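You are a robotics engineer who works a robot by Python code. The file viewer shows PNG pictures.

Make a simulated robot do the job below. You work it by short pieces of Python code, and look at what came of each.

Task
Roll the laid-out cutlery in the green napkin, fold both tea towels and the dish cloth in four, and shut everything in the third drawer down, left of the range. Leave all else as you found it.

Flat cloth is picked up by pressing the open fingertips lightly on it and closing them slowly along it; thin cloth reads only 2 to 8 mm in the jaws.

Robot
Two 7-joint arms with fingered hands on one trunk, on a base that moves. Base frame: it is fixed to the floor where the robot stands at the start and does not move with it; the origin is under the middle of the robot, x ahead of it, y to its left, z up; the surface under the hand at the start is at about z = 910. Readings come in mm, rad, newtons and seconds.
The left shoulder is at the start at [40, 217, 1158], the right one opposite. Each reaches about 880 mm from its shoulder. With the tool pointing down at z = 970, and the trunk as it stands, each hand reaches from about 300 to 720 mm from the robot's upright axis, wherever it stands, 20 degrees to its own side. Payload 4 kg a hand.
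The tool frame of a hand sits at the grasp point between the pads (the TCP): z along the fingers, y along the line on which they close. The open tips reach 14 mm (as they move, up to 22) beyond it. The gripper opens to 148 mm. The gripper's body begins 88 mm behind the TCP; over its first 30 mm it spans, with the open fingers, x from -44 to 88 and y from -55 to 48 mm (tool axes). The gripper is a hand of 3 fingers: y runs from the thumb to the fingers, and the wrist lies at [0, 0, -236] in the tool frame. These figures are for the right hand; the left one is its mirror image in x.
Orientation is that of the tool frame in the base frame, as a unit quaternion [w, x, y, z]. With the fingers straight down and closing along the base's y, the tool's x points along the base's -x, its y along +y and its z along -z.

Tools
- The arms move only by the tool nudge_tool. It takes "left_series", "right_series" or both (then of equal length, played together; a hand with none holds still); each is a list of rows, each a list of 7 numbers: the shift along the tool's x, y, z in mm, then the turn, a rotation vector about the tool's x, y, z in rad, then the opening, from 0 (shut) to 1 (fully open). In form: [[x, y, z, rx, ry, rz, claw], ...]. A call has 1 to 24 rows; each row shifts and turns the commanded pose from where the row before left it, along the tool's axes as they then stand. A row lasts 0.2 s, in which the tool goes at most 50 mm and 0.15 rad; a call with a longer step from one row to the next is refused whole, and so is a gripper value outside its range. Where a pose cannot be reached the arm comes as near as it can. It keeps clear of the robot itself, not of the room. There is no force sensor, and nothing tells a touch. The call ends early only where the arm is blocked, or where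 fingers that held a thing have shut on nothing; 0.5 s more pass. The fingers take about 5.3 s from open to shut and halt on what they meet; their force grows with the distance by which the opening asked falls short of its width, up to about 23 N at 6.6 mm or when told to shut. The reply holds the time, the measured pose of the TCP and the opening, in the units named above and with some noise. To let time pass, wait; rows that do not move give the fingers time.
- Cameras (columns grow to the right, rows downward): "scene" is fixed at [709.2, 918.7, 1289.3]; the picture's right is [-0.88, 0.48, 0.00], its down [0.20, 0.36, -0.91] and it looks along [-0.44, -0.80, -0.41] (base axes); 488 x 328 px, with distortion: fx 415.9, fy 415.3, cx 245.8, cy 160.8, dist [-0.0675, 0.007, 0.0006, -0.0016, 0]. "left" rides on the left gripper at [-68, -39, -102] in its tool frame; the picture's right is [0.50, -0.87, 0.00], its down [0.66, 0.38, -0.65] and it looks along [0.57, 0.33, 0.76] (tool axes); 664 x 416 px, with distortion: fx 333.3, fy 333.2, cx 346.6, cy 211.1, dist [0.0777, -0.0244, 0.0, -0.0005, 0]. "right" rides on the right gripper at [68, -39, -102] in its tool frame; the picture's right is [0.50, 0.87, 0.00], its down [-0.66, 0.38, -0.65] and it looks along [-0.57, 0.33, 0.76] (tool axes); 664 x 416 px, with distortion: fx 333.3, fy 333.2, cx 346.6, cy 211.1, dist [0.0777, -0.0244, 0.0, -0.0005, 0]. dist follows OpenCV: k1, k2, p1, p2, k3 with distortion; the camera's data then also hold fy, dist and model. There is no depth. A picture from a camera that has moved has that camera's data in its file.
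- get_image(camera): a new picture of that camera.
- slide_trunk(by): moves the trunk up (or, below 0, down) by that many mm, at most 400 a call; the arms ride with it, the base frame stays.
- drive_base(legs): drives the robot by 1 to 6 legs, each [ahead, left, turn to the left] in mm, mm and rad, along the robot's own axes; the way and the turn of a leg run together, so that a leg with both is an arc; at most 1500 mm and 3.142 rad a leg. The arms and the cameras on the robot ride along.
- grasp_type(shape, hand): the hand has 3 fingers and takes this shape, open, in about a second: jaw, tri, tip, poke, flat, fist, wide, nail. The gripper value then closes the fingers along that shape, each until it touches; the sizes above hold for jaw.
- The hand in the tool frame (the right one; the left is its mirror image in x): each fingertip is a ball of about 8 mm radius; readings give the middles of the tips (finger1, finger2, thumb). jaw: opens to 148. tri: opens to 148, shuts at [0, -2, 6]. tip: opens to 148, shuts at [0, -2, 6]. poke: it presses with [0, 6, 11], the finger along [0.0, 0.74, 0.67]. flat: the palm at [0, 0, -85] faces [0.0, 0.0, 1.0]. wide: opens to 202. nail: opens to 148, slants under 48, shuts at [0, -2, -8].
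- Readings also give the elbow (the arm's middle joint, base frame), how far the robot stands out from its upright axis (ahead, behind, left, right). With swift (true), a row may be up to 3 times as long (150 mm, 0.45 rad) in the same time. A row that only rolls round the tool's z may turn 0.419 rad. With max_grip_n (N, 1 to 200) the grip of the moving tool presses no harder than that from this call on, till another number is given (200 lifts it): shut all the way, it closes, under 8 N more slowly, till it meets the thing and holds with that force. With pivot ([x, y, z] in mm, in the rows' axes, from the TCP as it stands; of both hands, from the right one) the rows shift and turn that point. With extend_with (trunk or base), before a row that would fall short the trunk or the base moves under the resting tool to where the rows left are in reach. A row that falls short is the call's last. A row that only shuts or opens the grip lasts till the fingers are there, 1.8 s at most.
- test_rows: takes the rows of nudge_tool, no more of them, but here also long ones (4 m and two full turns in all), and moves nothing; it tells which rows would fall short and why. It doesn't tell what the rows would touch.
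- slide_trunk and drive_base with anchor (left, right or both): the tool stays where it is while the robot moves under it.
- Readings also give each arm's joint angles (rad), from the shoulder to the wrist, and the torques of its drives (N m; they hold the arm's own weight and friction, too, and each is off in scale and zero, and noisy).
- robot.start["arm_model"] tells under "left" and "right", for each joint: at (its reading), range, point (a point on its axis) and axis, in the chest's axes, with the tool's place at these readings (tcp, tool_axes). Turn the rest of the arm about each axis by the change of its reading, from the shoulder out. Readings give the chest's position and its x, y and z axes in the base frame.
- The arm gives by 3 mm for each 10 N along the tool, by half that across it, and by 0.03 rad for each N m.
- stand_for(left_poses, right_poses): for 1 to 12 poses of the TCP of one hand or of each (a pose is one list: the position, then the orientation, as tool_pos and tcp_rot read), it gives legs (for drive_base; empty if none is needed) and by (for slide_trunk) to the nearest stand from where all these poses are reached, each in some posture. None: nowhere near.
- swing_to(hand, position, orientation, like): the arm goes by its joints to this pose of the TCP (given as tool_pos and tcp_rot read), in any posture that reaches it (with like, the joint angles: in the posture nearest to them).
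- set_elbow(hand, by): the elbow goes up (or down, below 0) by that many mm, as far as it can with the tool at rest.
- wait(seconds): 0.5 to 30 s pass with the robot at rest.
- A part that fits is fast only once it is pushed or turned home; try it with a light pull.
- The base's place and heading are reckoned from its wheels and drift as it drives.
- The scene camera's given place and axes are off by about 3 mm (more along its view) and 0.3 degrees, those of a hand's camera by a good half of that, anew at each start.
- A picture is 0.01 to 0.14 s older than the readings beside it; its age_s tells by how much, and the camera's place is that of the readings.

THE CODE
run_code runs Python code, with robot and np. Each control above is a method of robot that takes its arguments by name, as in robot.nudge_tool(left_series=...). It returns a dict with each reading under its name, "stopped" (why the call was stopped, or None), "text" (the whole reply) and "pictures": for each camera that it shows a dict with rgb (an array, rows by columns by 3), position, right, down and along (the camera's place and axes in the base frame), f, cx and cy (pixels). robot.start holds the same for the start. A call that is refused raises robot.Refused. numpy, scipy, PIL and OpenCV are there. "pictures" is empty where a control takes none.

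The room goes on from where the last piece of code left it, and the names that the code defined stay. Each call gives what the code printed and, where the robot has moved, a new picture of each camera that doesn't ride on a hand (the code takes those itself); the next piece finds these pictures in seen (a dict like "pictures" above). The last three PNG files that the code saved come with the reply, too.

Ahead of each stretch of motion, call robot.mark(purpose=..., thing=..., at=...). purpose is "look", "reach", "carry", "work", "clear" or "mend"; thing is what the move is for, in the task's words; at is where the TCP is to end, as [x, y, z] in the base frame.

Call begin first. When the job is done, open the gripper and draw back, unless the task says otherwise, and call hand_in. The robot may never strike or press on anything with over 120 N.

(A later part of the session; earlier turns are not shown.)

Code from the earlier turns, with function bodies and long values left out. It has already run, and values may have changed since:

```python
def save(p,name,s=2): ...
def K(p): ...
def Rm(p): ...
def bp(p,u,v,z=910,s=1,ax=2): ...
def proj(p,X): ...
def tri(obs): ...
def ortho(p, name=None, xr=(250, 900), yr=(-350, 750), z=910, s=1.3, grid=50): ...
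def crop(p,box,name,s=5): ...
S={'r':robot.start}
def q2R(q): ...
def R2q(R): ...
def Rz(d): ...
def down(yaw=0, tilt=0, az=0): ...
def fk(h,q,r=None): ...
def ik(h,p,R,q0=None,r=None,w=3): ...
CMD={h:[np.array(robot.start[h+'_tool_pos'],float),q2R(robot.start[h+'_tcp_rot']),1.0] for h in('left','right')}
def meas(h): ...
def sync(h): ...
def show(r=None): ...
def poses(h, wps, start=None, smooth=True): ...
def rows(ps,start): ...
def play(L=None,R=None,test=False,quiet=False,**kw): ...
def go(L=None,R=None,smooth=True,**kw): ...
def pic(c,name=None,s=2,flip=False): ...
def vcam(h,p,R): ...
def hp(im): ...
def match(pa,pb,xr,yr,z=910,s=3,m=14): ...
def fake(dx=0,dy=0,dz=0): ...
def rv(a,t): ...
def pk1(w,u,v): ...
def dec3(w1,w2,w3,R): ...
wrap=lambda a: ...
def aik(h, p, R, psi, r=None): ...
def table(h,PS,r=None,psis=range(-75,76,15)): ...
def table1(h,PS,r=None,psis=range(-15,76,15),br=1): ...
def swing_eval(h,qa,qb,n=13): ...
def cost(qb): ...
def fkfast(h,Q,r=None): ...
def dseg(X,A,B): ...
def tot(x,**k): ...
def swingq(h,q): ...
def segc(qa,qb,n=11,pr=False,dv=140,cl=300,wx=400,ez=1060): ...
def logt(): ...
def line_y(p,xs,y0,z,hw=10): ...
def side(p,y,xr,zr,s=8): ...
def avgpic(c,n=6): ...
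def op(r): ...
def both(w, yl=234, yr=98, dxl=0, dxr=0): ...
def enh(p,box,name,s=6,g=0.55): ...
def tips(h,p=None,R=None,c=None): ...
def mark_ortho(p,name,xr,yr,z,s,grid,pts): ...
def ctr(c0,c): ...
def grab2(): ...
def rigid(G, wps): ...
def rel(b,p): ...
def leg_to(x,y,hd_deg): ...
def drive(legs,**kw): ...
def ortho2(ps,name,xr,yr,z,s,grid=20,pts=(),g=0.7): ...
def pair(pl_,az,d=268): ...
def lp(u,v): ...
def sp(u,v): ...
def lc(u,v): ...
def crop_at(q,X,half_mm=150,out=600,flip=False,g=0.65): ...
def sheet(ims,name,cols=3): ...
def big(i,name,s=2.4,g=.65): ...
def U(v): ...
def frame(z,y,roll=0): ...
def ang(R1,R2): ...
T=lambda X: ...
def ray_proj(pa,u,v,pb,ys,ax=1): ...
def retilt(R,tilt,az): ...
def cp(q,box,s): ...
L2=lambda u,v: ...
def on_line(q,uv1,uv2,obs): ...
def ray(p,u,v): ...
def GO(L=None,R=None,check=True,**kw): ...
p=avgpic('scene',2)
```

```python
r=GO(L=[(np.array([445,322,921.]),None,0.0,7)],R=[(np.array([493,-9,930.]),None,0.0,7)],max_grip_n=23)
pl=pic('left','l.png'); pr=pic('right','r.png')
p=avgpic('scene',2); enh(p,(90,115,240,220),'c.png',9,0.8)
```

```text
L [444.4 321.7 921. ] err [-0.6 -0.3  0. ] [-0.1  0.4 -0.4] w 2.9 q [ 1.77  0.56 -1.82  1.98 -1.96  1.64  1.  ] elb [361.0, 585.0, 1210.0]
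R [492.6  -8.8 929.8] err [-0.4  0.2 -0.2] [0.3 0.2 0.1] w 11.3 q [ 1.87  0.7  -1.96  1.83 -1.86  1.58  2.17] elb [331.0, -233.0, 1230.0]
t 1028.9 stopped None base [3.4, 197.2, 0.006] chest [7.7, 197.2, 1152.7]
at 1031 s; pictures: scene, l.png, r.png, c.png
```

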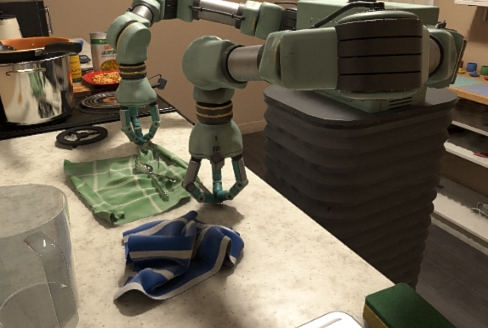

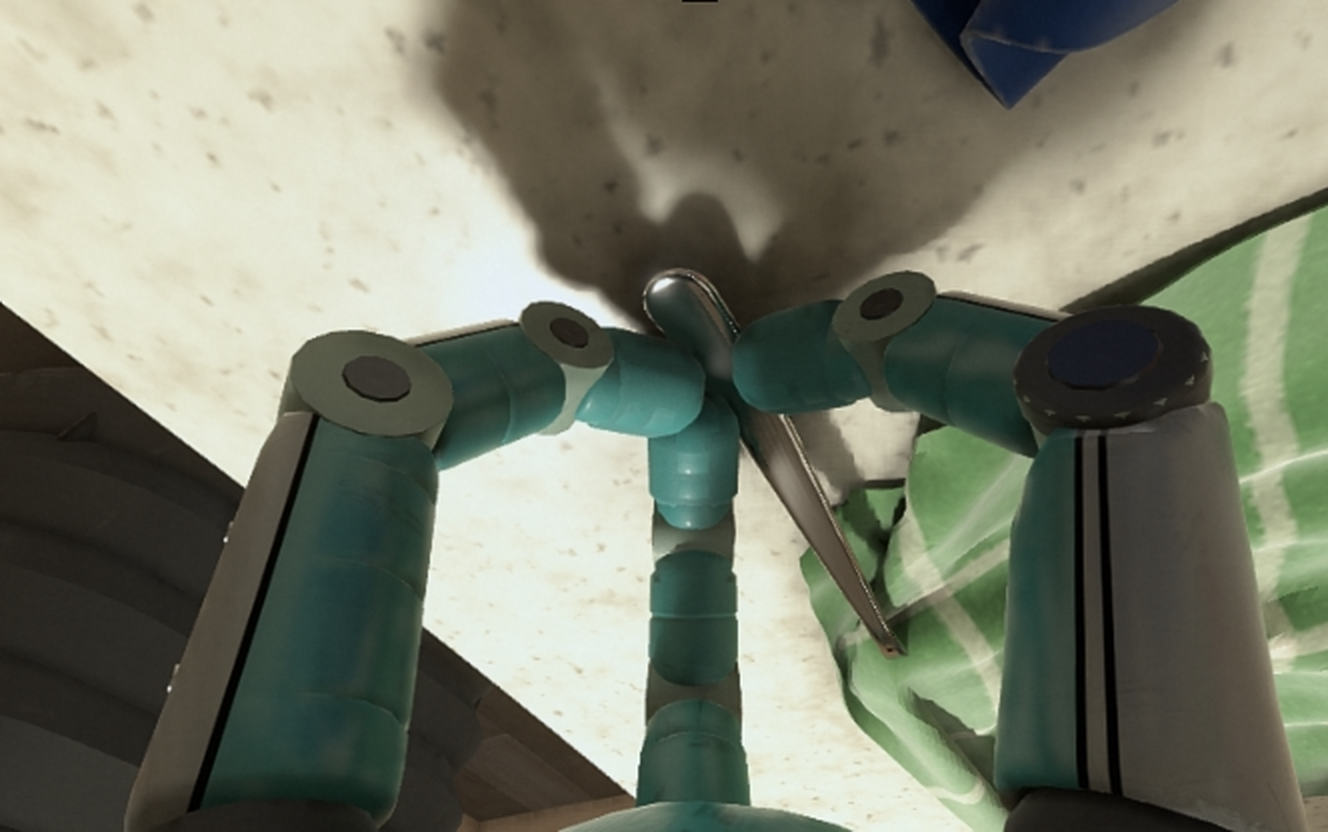

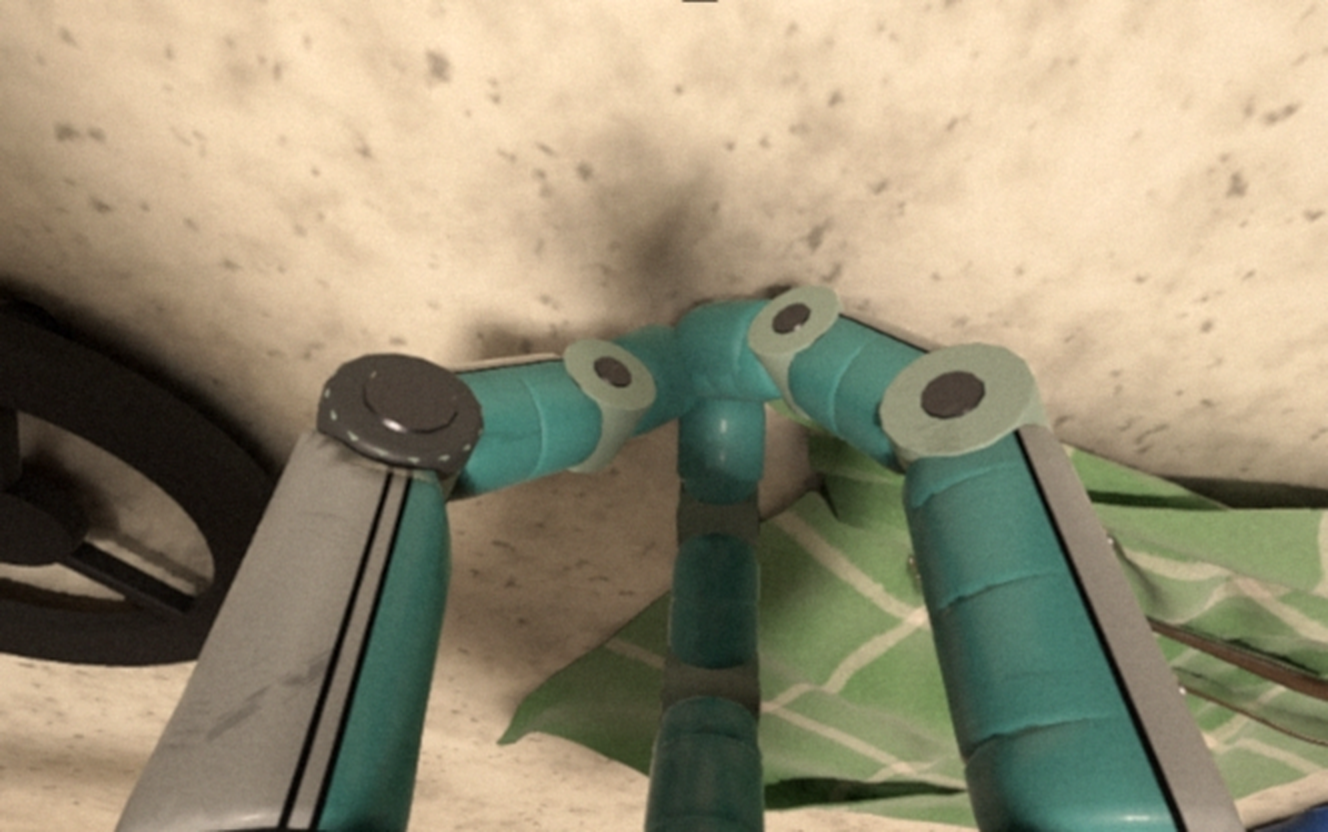

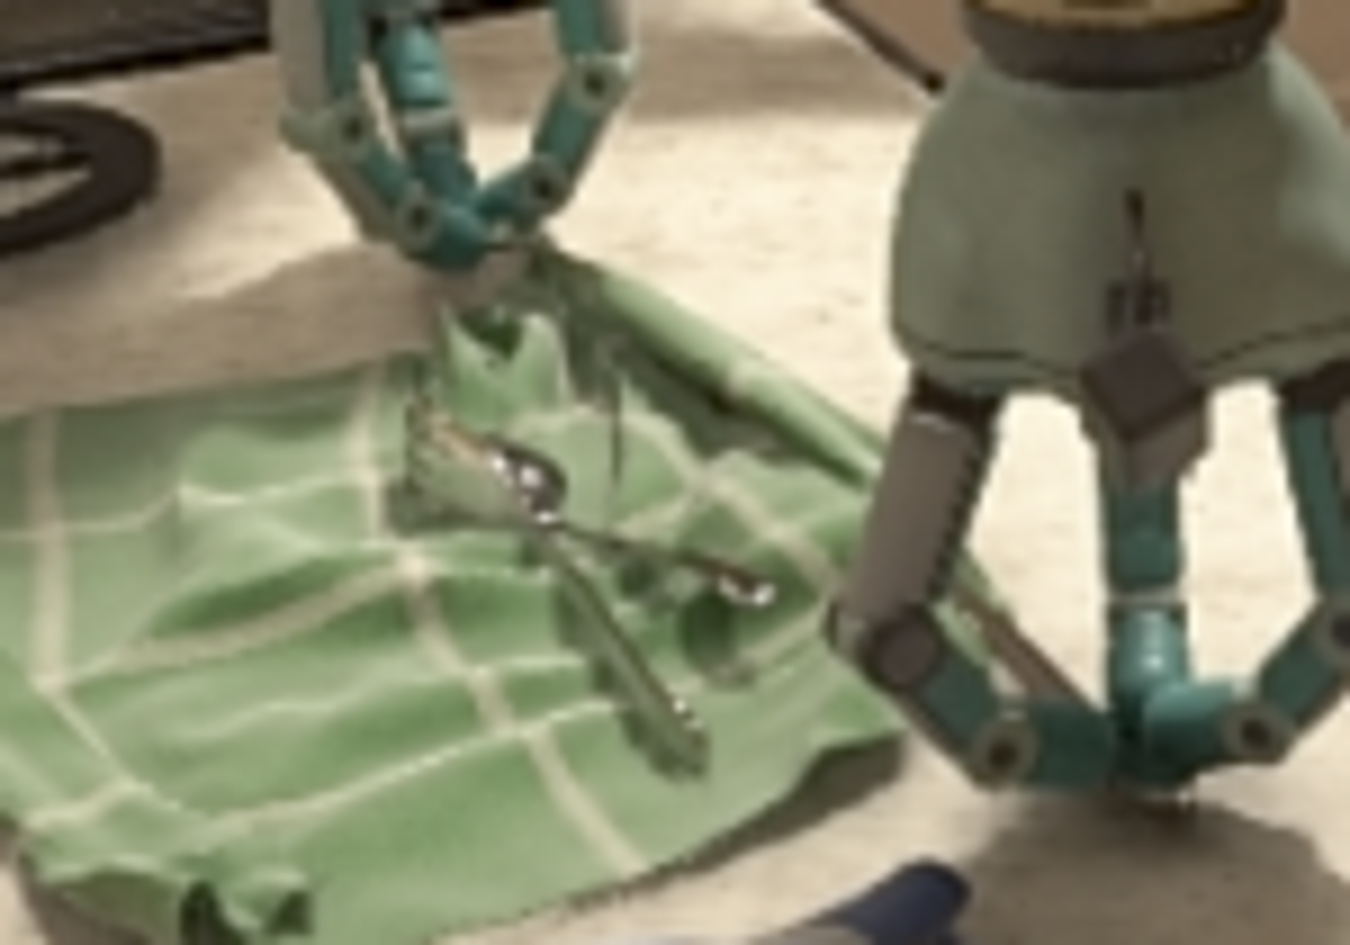

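```python
r=GO(L=[(np.array([432,357,921.]),down(100),0.0,7)],R=[(np.array([488,-32,930.]),None,0.0,7)],max_grip_n=23)
pl=pic('left','l.png'); pr=pic('right','r.png')
p=avgpic('scene',2); enh(p,(90,115,260,230),'c.png',8,0.8)
```

```text
L [431.7 356.2 920.9] err [-0.3 -0.8 -0.1] [-0.1  0.4 -0.3] w 2.9 q [ 1.78  0.67 -1.83  2.06 -1.98  1.65  1.03] elb [341.0, 618.0, 1209.0]
R [487.4 -31.3 929.4] err [-0.6  0.7 -0.6] [0.3 0.2 0.1] w 11.0 q [ 1.88  0.76 -1.97  1.85 -1.87  1.58  2.13] elb [318.0, -250.0, 1229.0]
t 1036.7 stopped None base [3.4, 197.2, 0.006] chest [7.5, 197.2, 1152.7]
at 1037 s; pictures: scene, l.png, r.png, c.png
```

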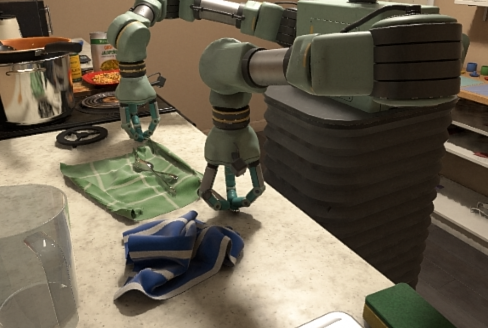

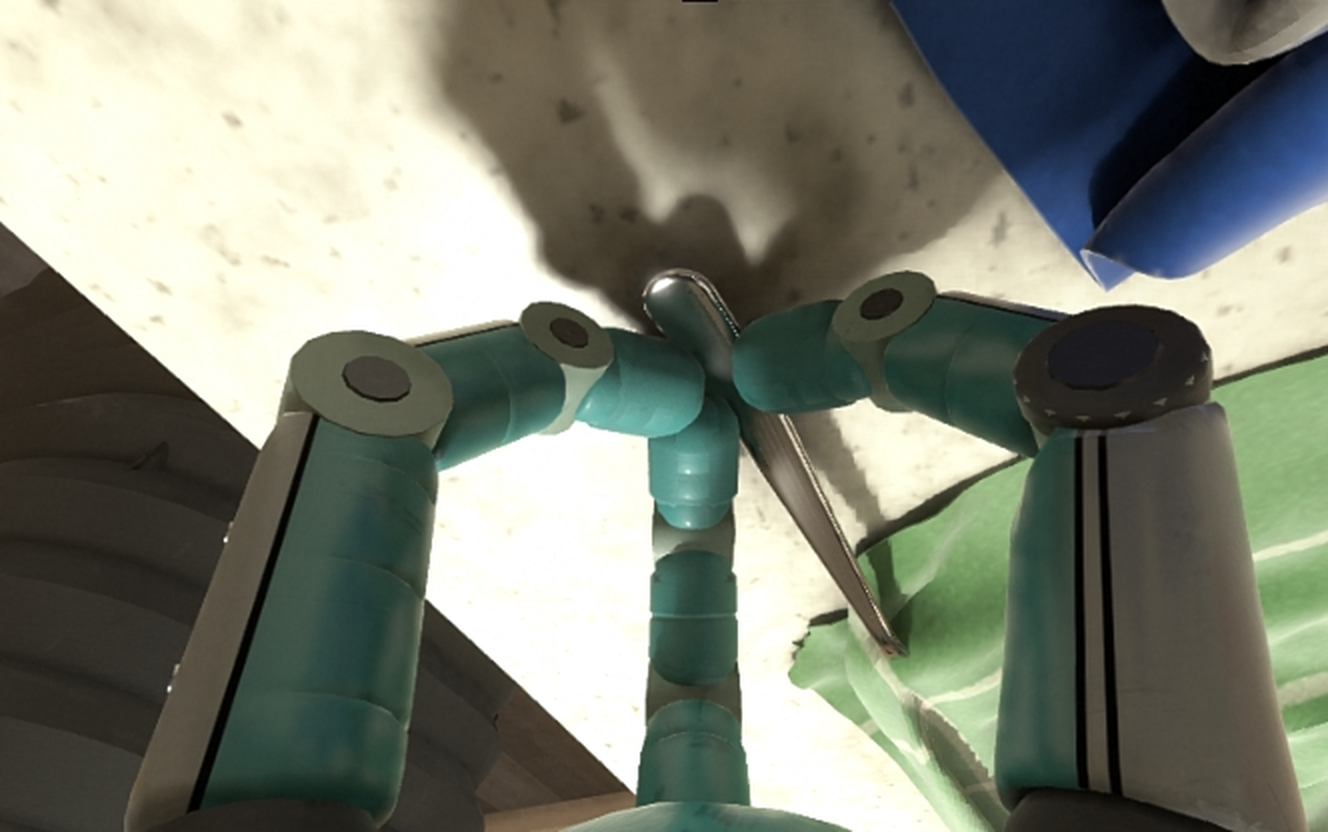

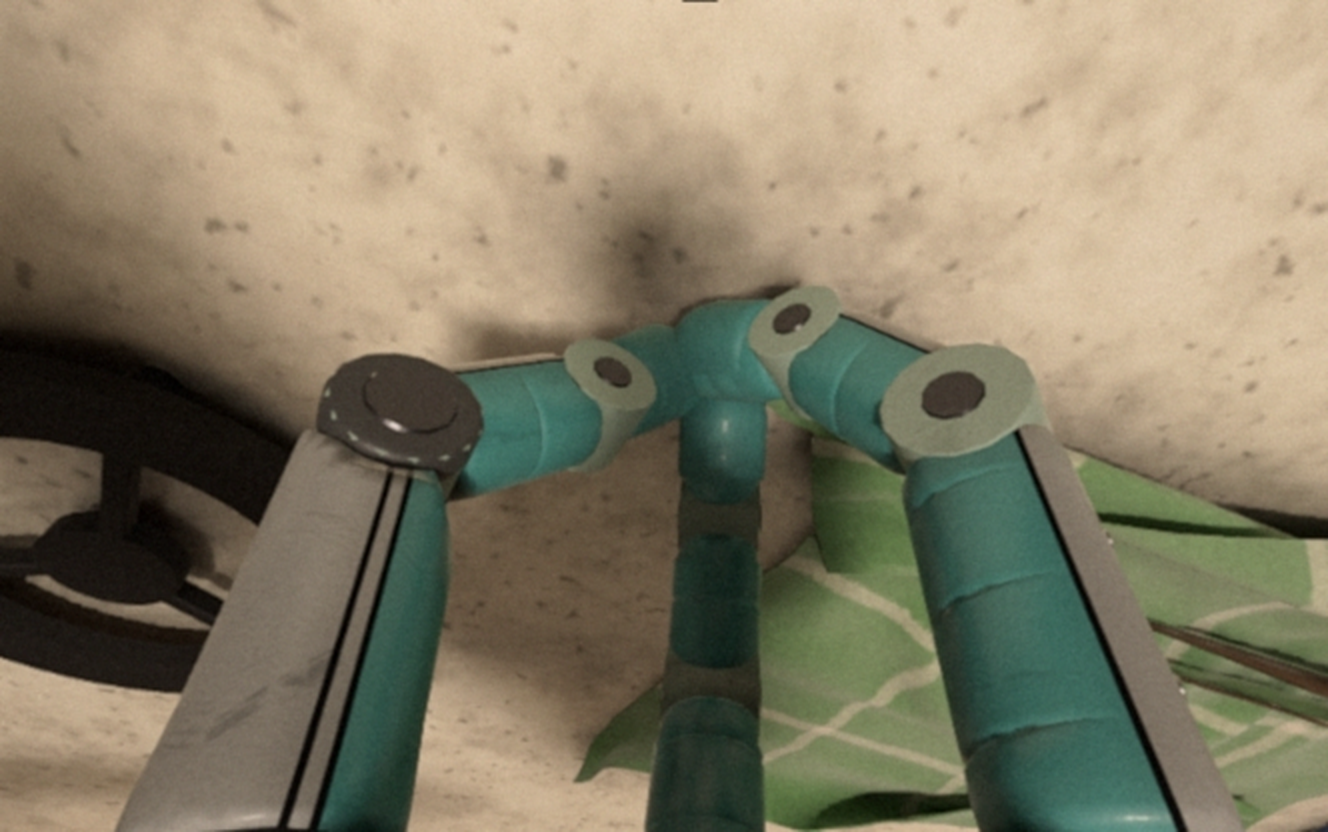

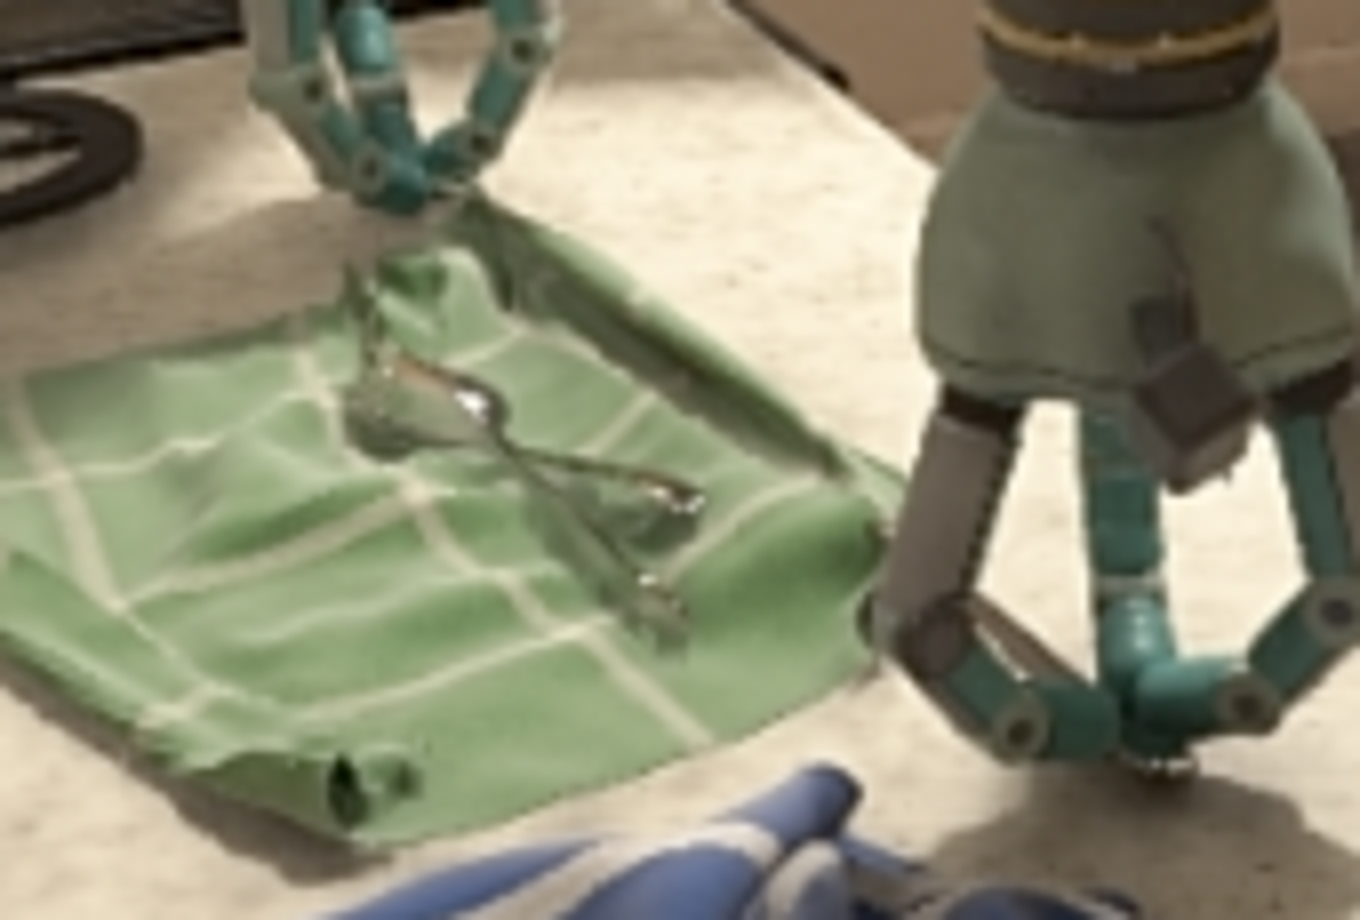

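```python
r=GO(L=[(np.array([420,392,921.]),down(101),0.0,7)],R=[(np.array([488,-46,930.]),None,0.0,7)],max_grip_n=23)
pl=pic('left','l.png')
p=avgpic('scene',2); enh(p,(90,115,280,235),'c.png',7,0.8)
```

```text
L [419.9 392.  920.9] err [-0.1  0.  -0.1] [-0.1  0.4 -0.3] w 2.9 q [ 1.79  0.77 -1.85  2.12 -1.99  1.66  1.  ] elb [317.0, 649.0, 1208.0]
R [488.6 -46.2 929.7] err [ 0.6 -0.2 -0.3] [0.3 0.2 0.1] w 11.0 q [ 1.89  0.79 -1.98  1.84 -1.87  1.59  2.09] elb [311.0, -258.0, 1228.0]
t 1038.9 stopped None base [3.4, 197.2, 0.006] chest [7.4, 197.3, 1152.7]
at 1039 s; pictures: scene, l.png, c.png
```

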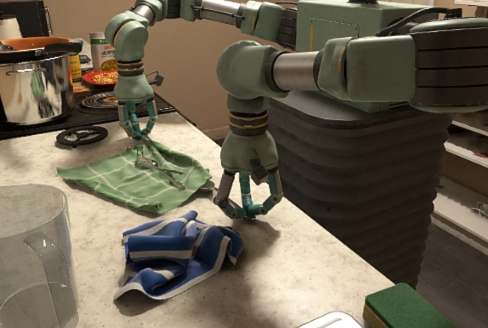

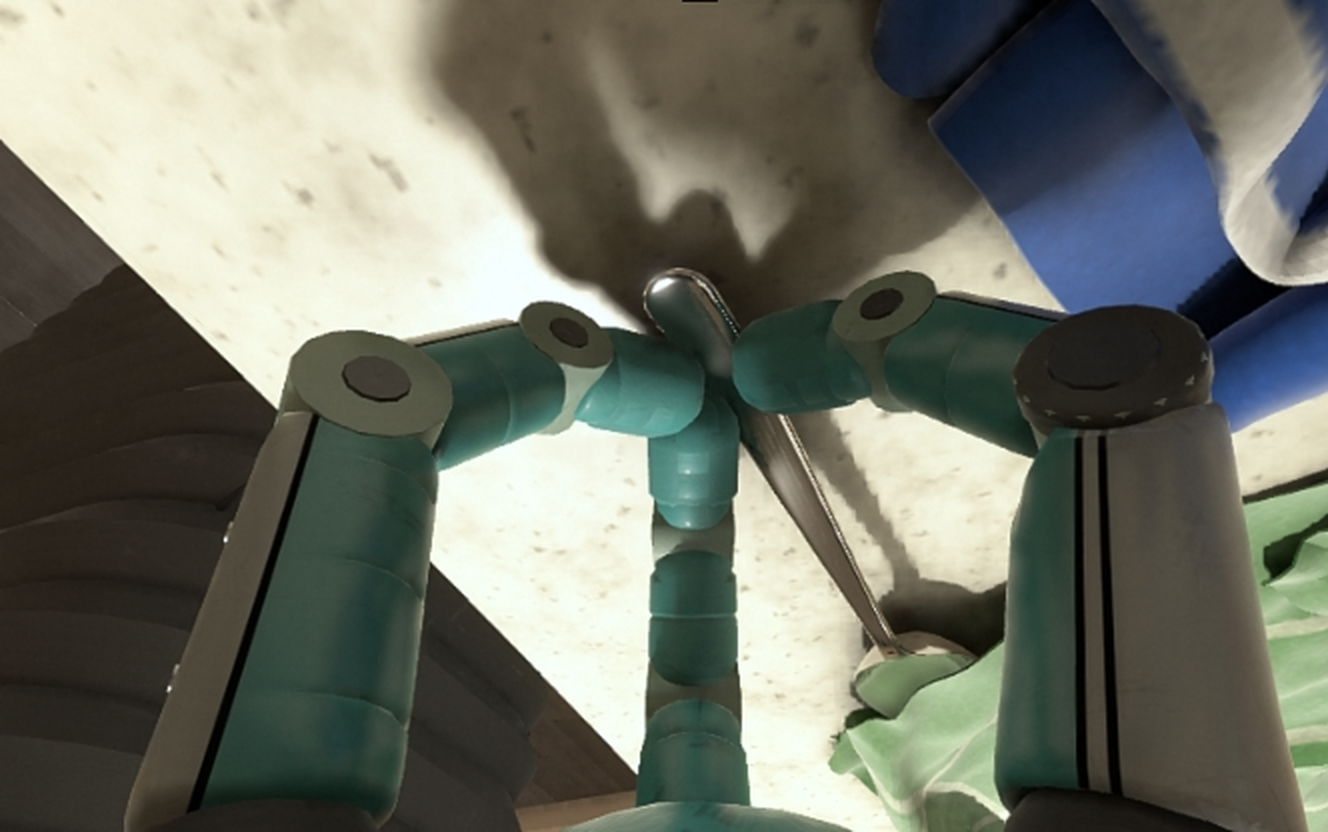

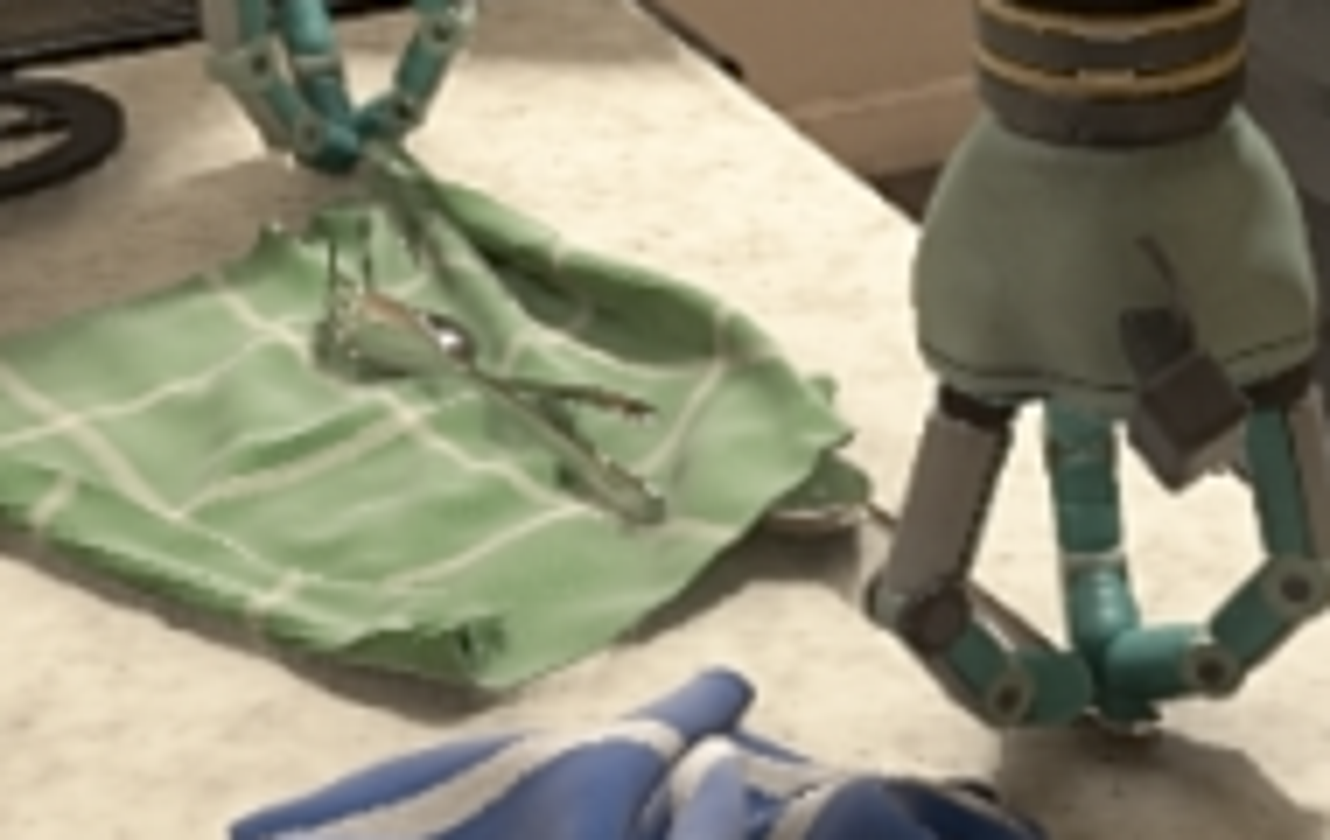

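```python
r=GO(L=[(np.array([404,462,921.]),down(97),0.0,8)],max_grip_n=23)
pl=pic('left','l.png'); pr=pic('right','r.png')
p=avgpic('scene',3); enh(p,(40,115,280,255),'c.png',6,0.8)
```

```text
L [404.1 462.1 920.7] err [ 0.1  0.1 -0.3] [-0.1  0.7 -0. ] w 2.9 q [ 1.84  0.97 -1.91  2.16 -2.    1.67  0.77] elb [264.0, 701.0, 1206.0]
R [488.4 -45.6 929.6] err [ 0.4  0.4 -0.4] [0.3 0.2 0.1] w 11.0 q [ 1.89  0.79 -1.98  1.84 -1.87  1.59  2.09] elb [311.0, -258.0, 1228.0]
t 1041.3 stopped None base [3.4, 197.2, 0.006] chest [7.3, 197.6, 1152.7]
at 1041 s; pictures: scene, l.png, r.png, c.png
```

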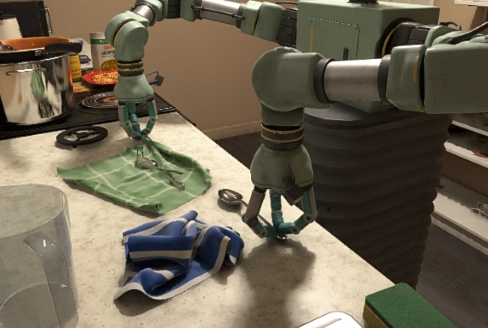

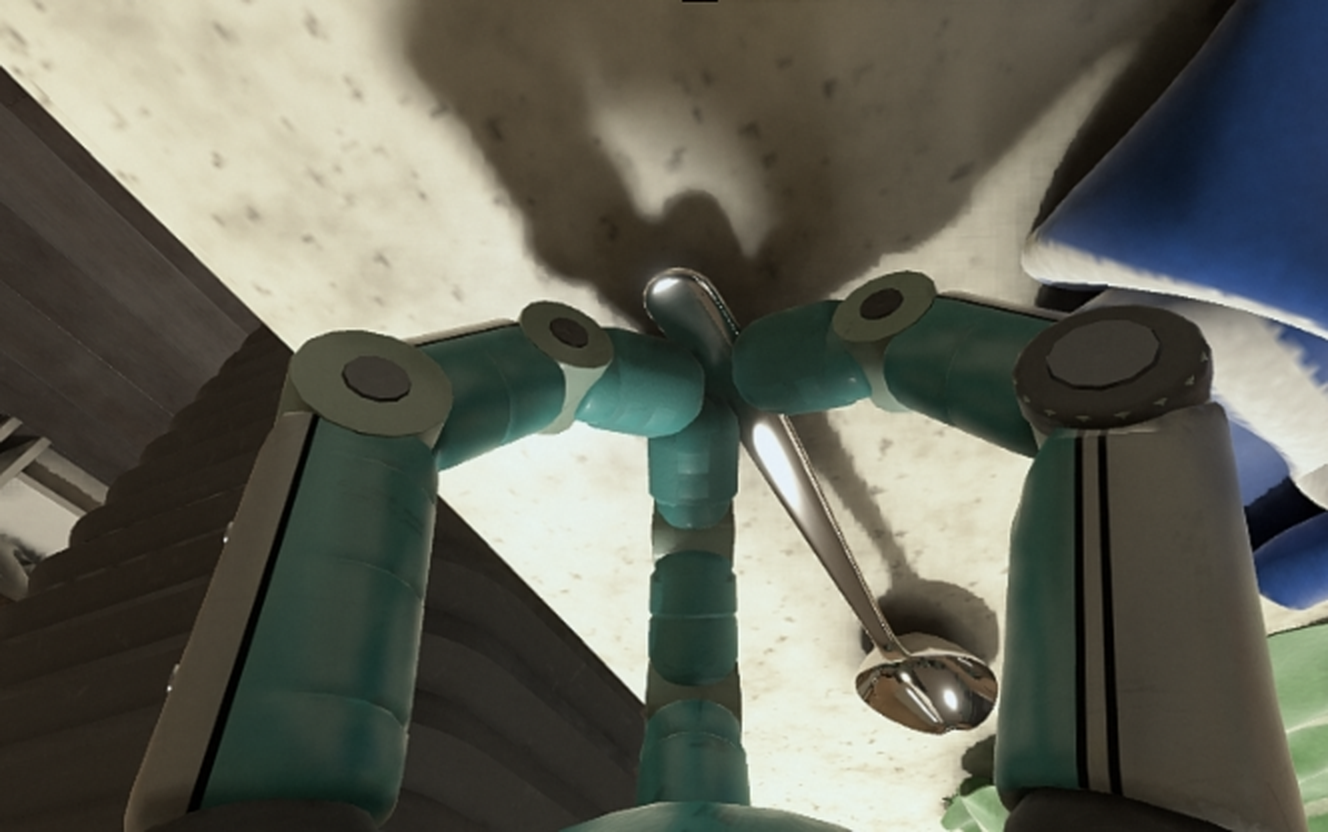

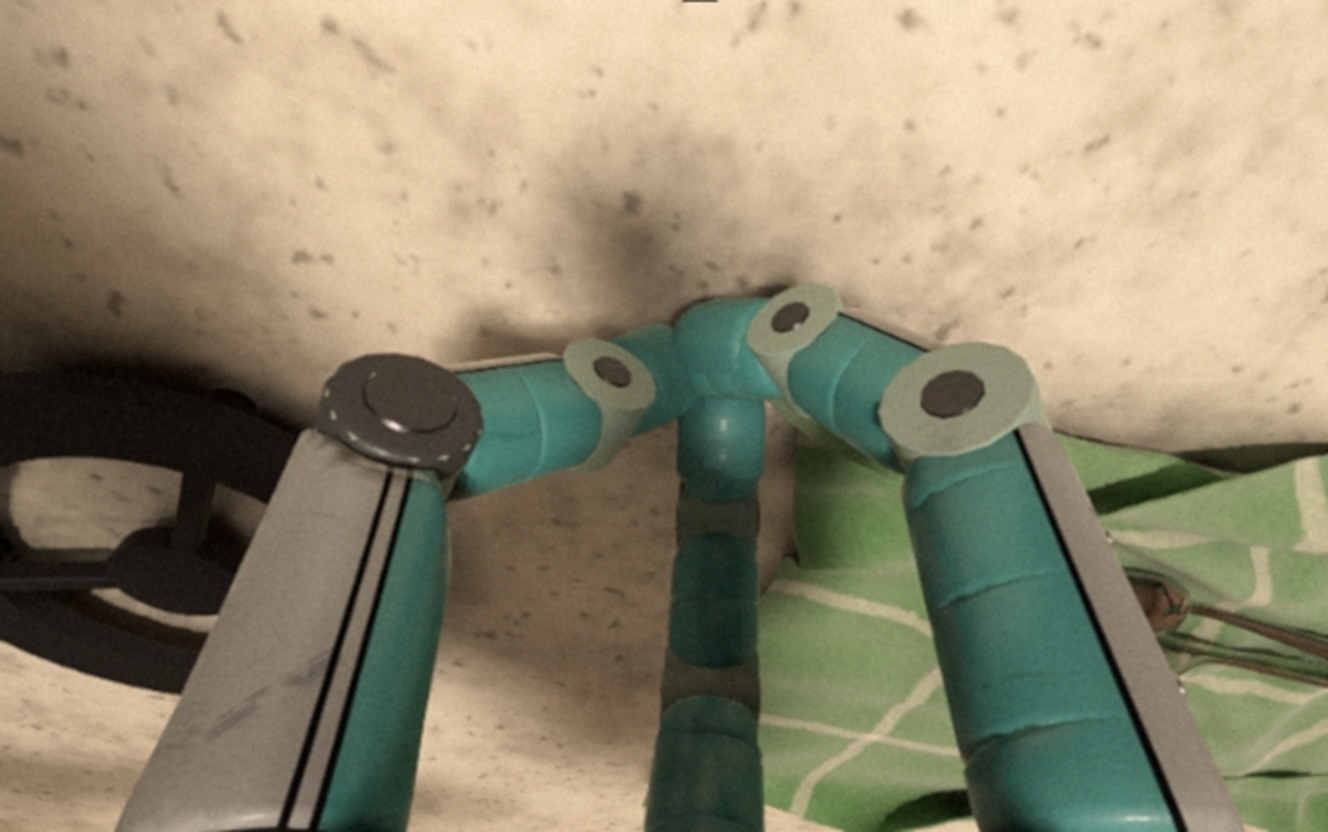

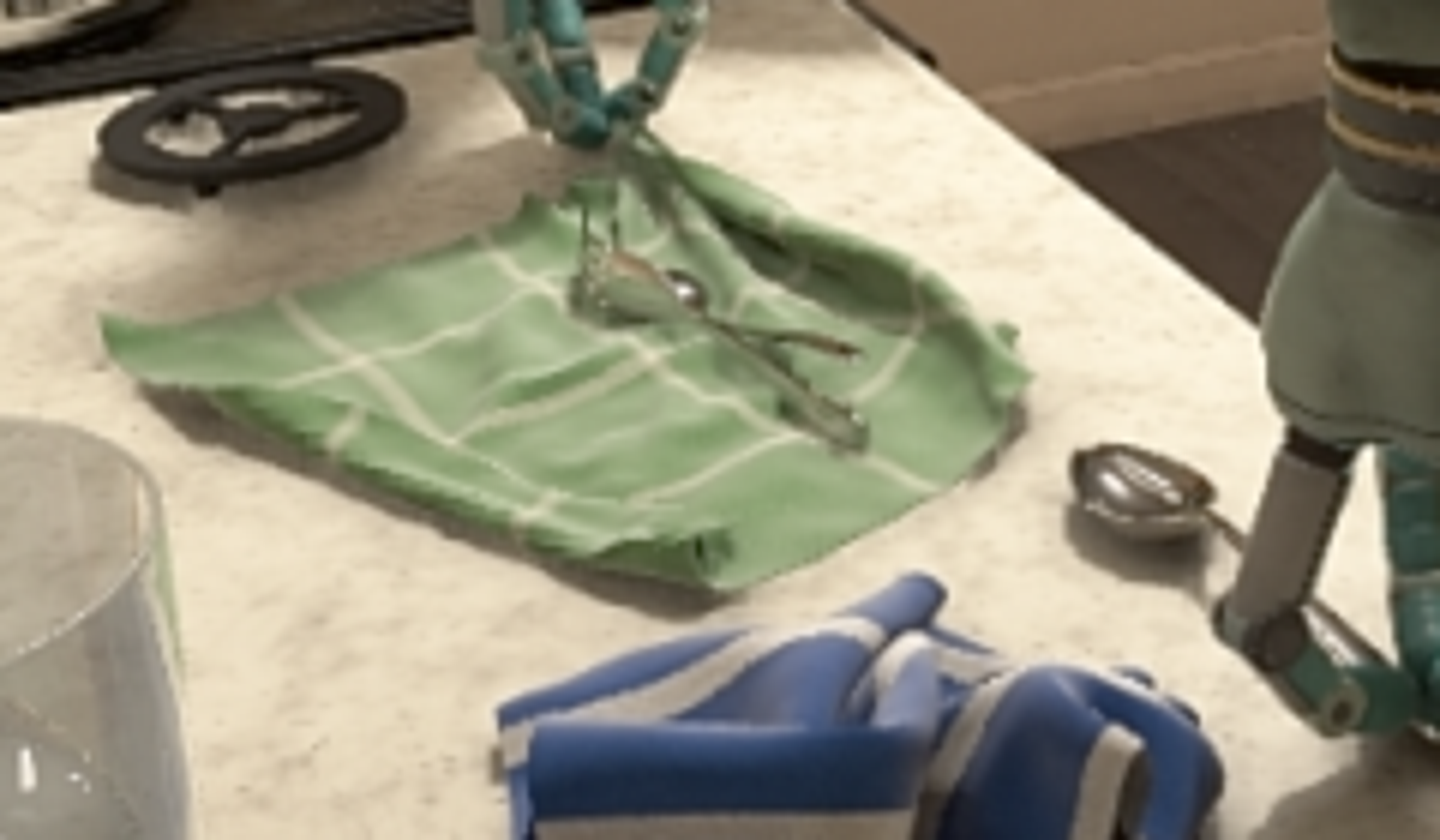

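```python
robot.mark(purpose='mend',thing='green napkin',at=[398,0,934])
r=GO(R=[(np.array([450,-30,950.]),down(-8),0.0,4),(np.array([398,-2,934.]),down(-15),0.0,5)],L=[(np.array([410,455,950.]),None,0.0,3),(np.array([440,400,1000.]),down(100),0.0,6)],max_grip_n=23)
pl=avgpic('left',2); pr=avgpic('right',2); p=avgpic('scene',4)
save(pl,'l.png',2)
ortho2([p,pr],'o.png',(360,720),(-30,370),915,2.6)
enh(p,(40,115,280,255),'c.png',6,0.8)
```

```text
L [440.  400.2 999.8] err [ 0.   0.2 -0.2] [-0.   0.5 -0.3] w 2.9 q [ 1.97  0.76 -1.82  2.   -1.85  1.78  0.8 ] elb [306.0, 646.0, 1256.0]
R [397.4  -2.5 934.3] err [-0.6 -0.5  0.3] [ 0.5 -0.1  0.3] w 11.0 q [ 1.89  0.81 -1.92  2.21 -1.94  1.6   2.71] elb [305.0, -263.0, 1230.0]
t 1043.7 stopped None base [3.4, 197.2, 0.006] chest [7.3, 197.2, 1152.4]
at 1044 s; pictures: scene, l.png, o.png, c.png
```

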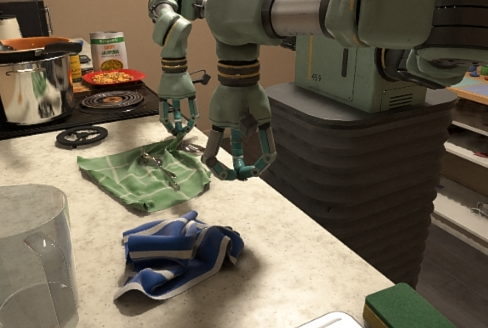

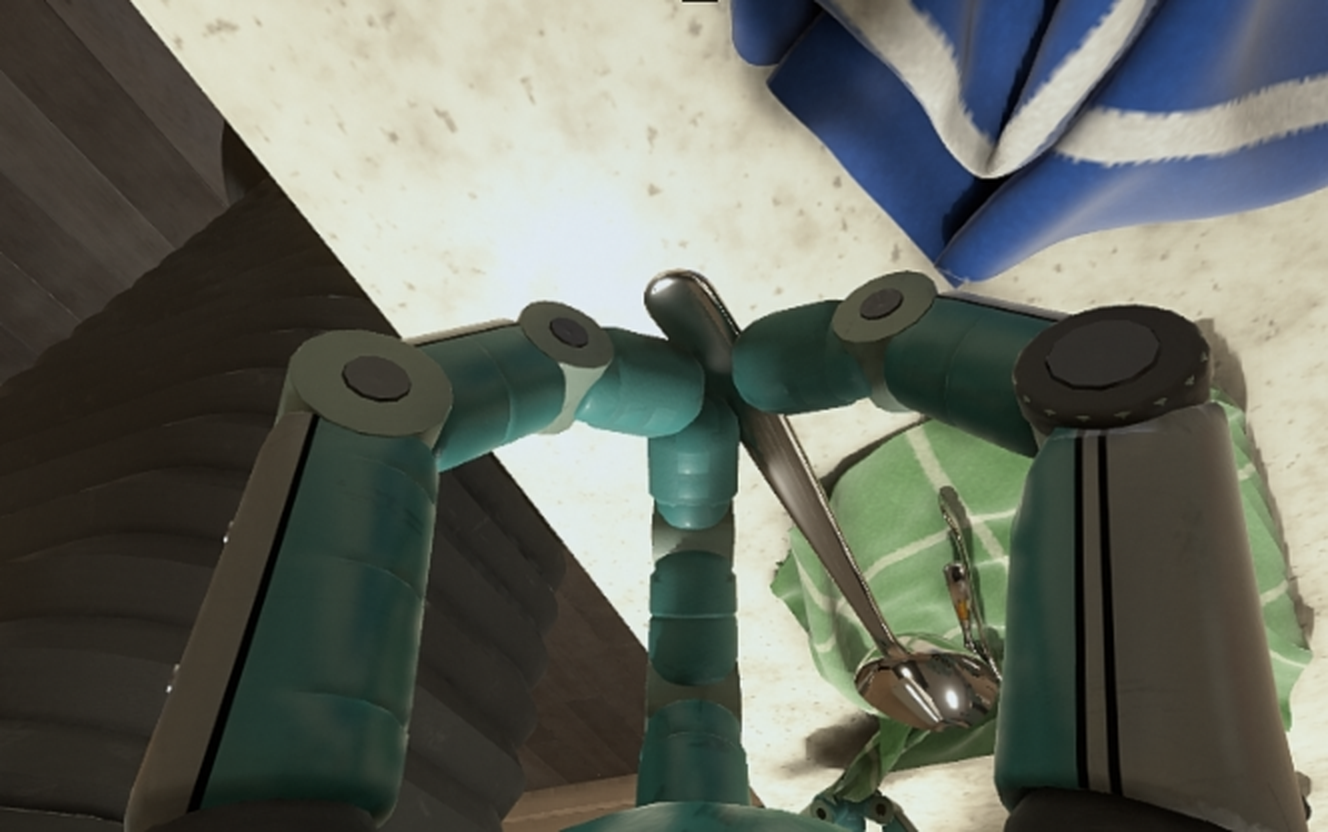

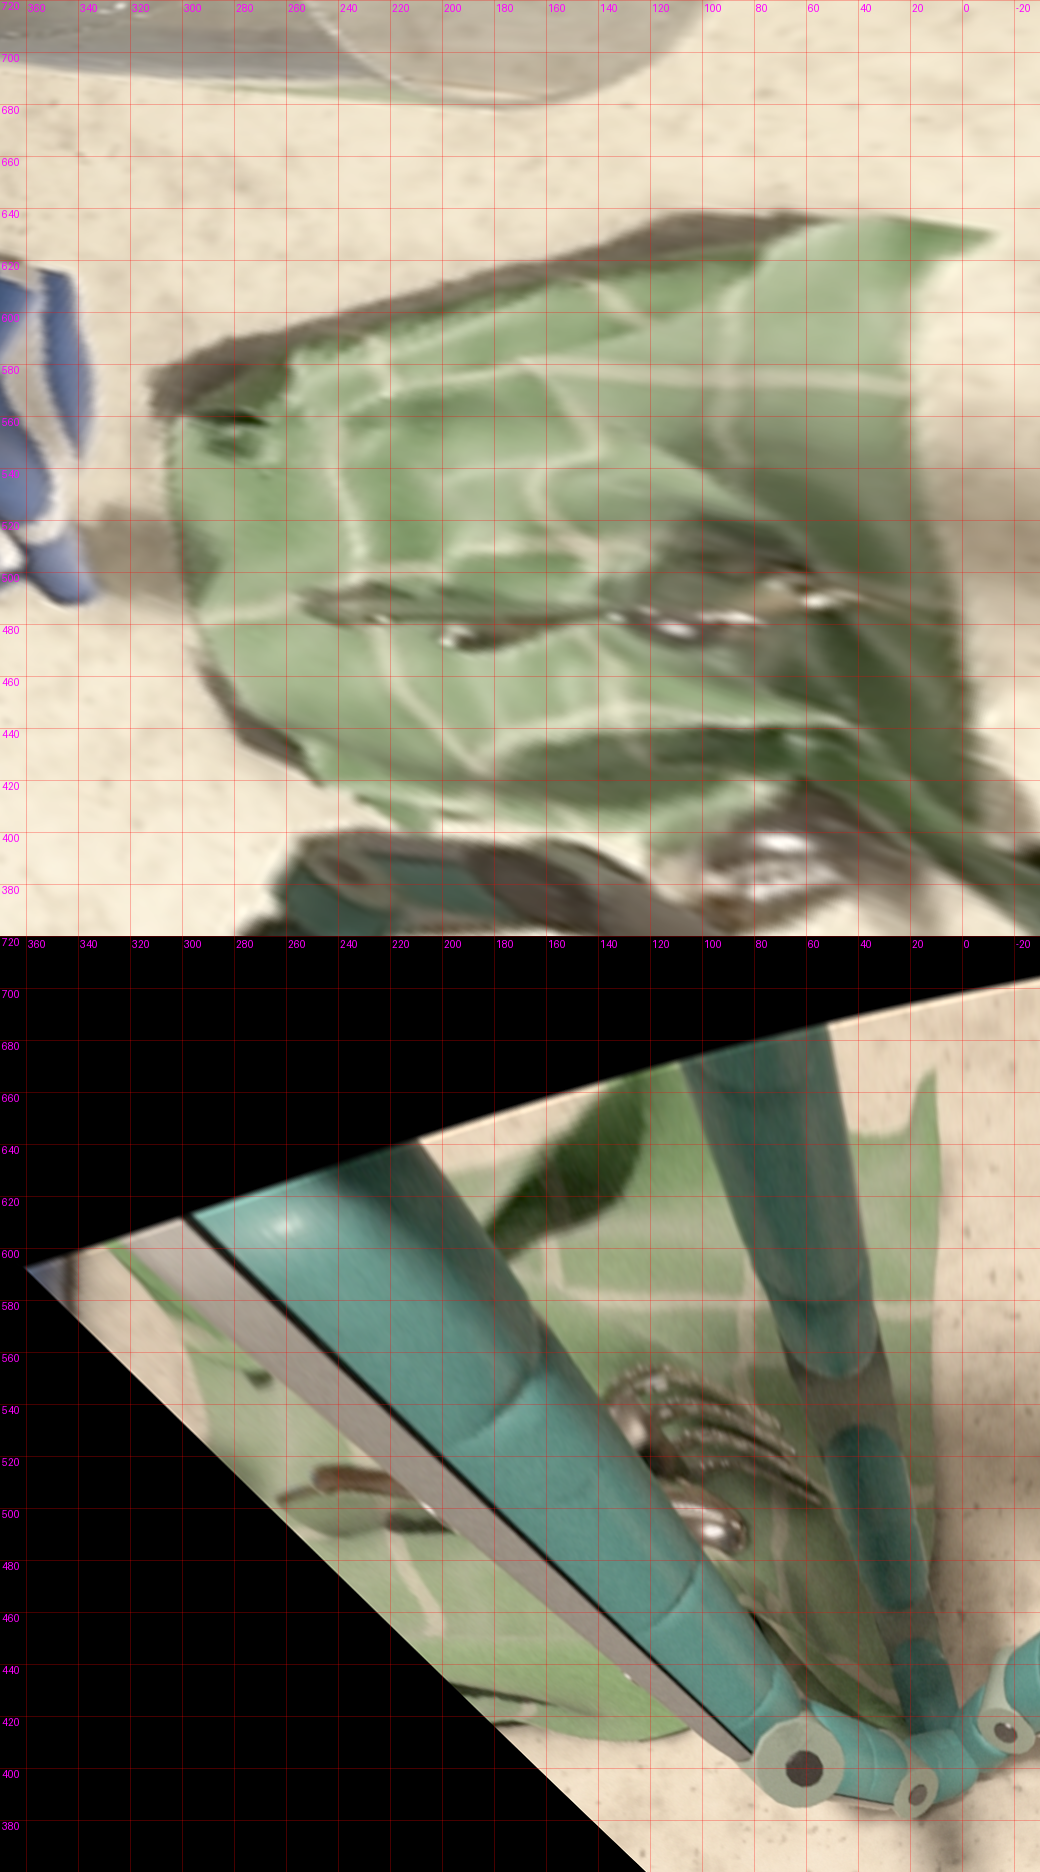

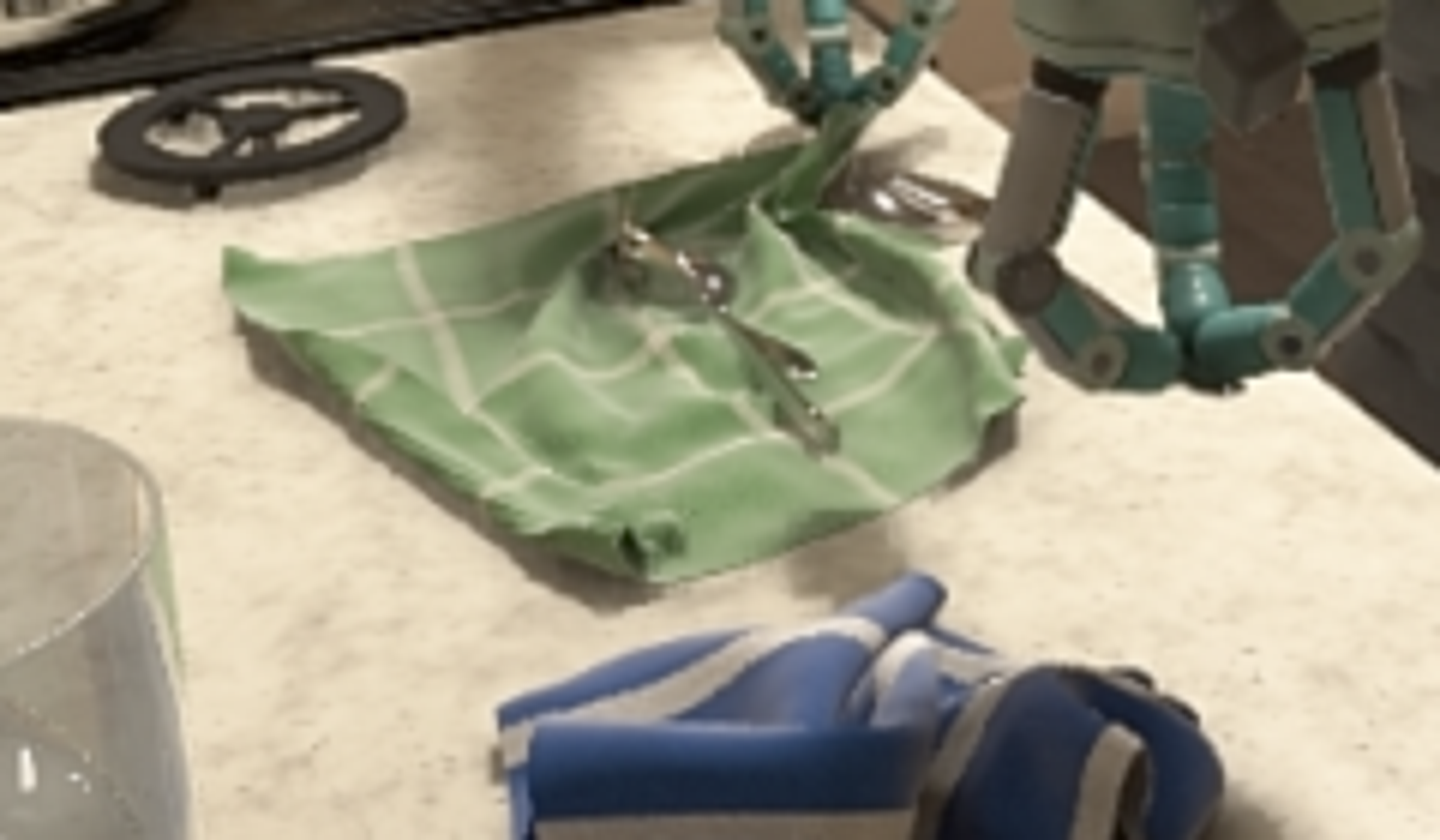

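```python
r=GO(R=[(None,None,0.25,1),(np.array([396,-6,965.]),None,0.3,2),(np.array([450,20,1030.]),down(60),0.6,8)],max_grip_n=23)
r=robot.grasp_type(shape='nail',hand='right'); S['r']=r; CMD['right'][2]=1.0
pr=avgpic('right',3); p=avgpic('scene',3); save(pr,'r.png',2)
ortho2([pr],'o.png',(350,680),(-20,330),917,3.6)
enh(p,(60,115,260,235),'c.png',7,0.8)
```

```text
L [440.2 401.  999.5] err [ 0.2  1.  -0.5] [-0.   0.5 -0.3] w 2.9 q [ 1.97  0.76 -1.83  2.   -1.85  1.78  0.8 ] elb [305.0, 647.0, 1256.0]
R [ 450.5   19.6 1030.1] err [ 0.5 -0.4  0.1] [0.4 0.4 0.3] w 88.1 q [ 2.1   0.68 -1.93  1.93 -1.71  1.7   1.16] elb [310.0, -225.0, 1298.0]
t 1047.7 stopped None base [3.4, 197.2, 0.006] chest [7.6, 197.8, 1152.9]
at 1049 s; pictures: scene, r.png, o.png, c.png
```

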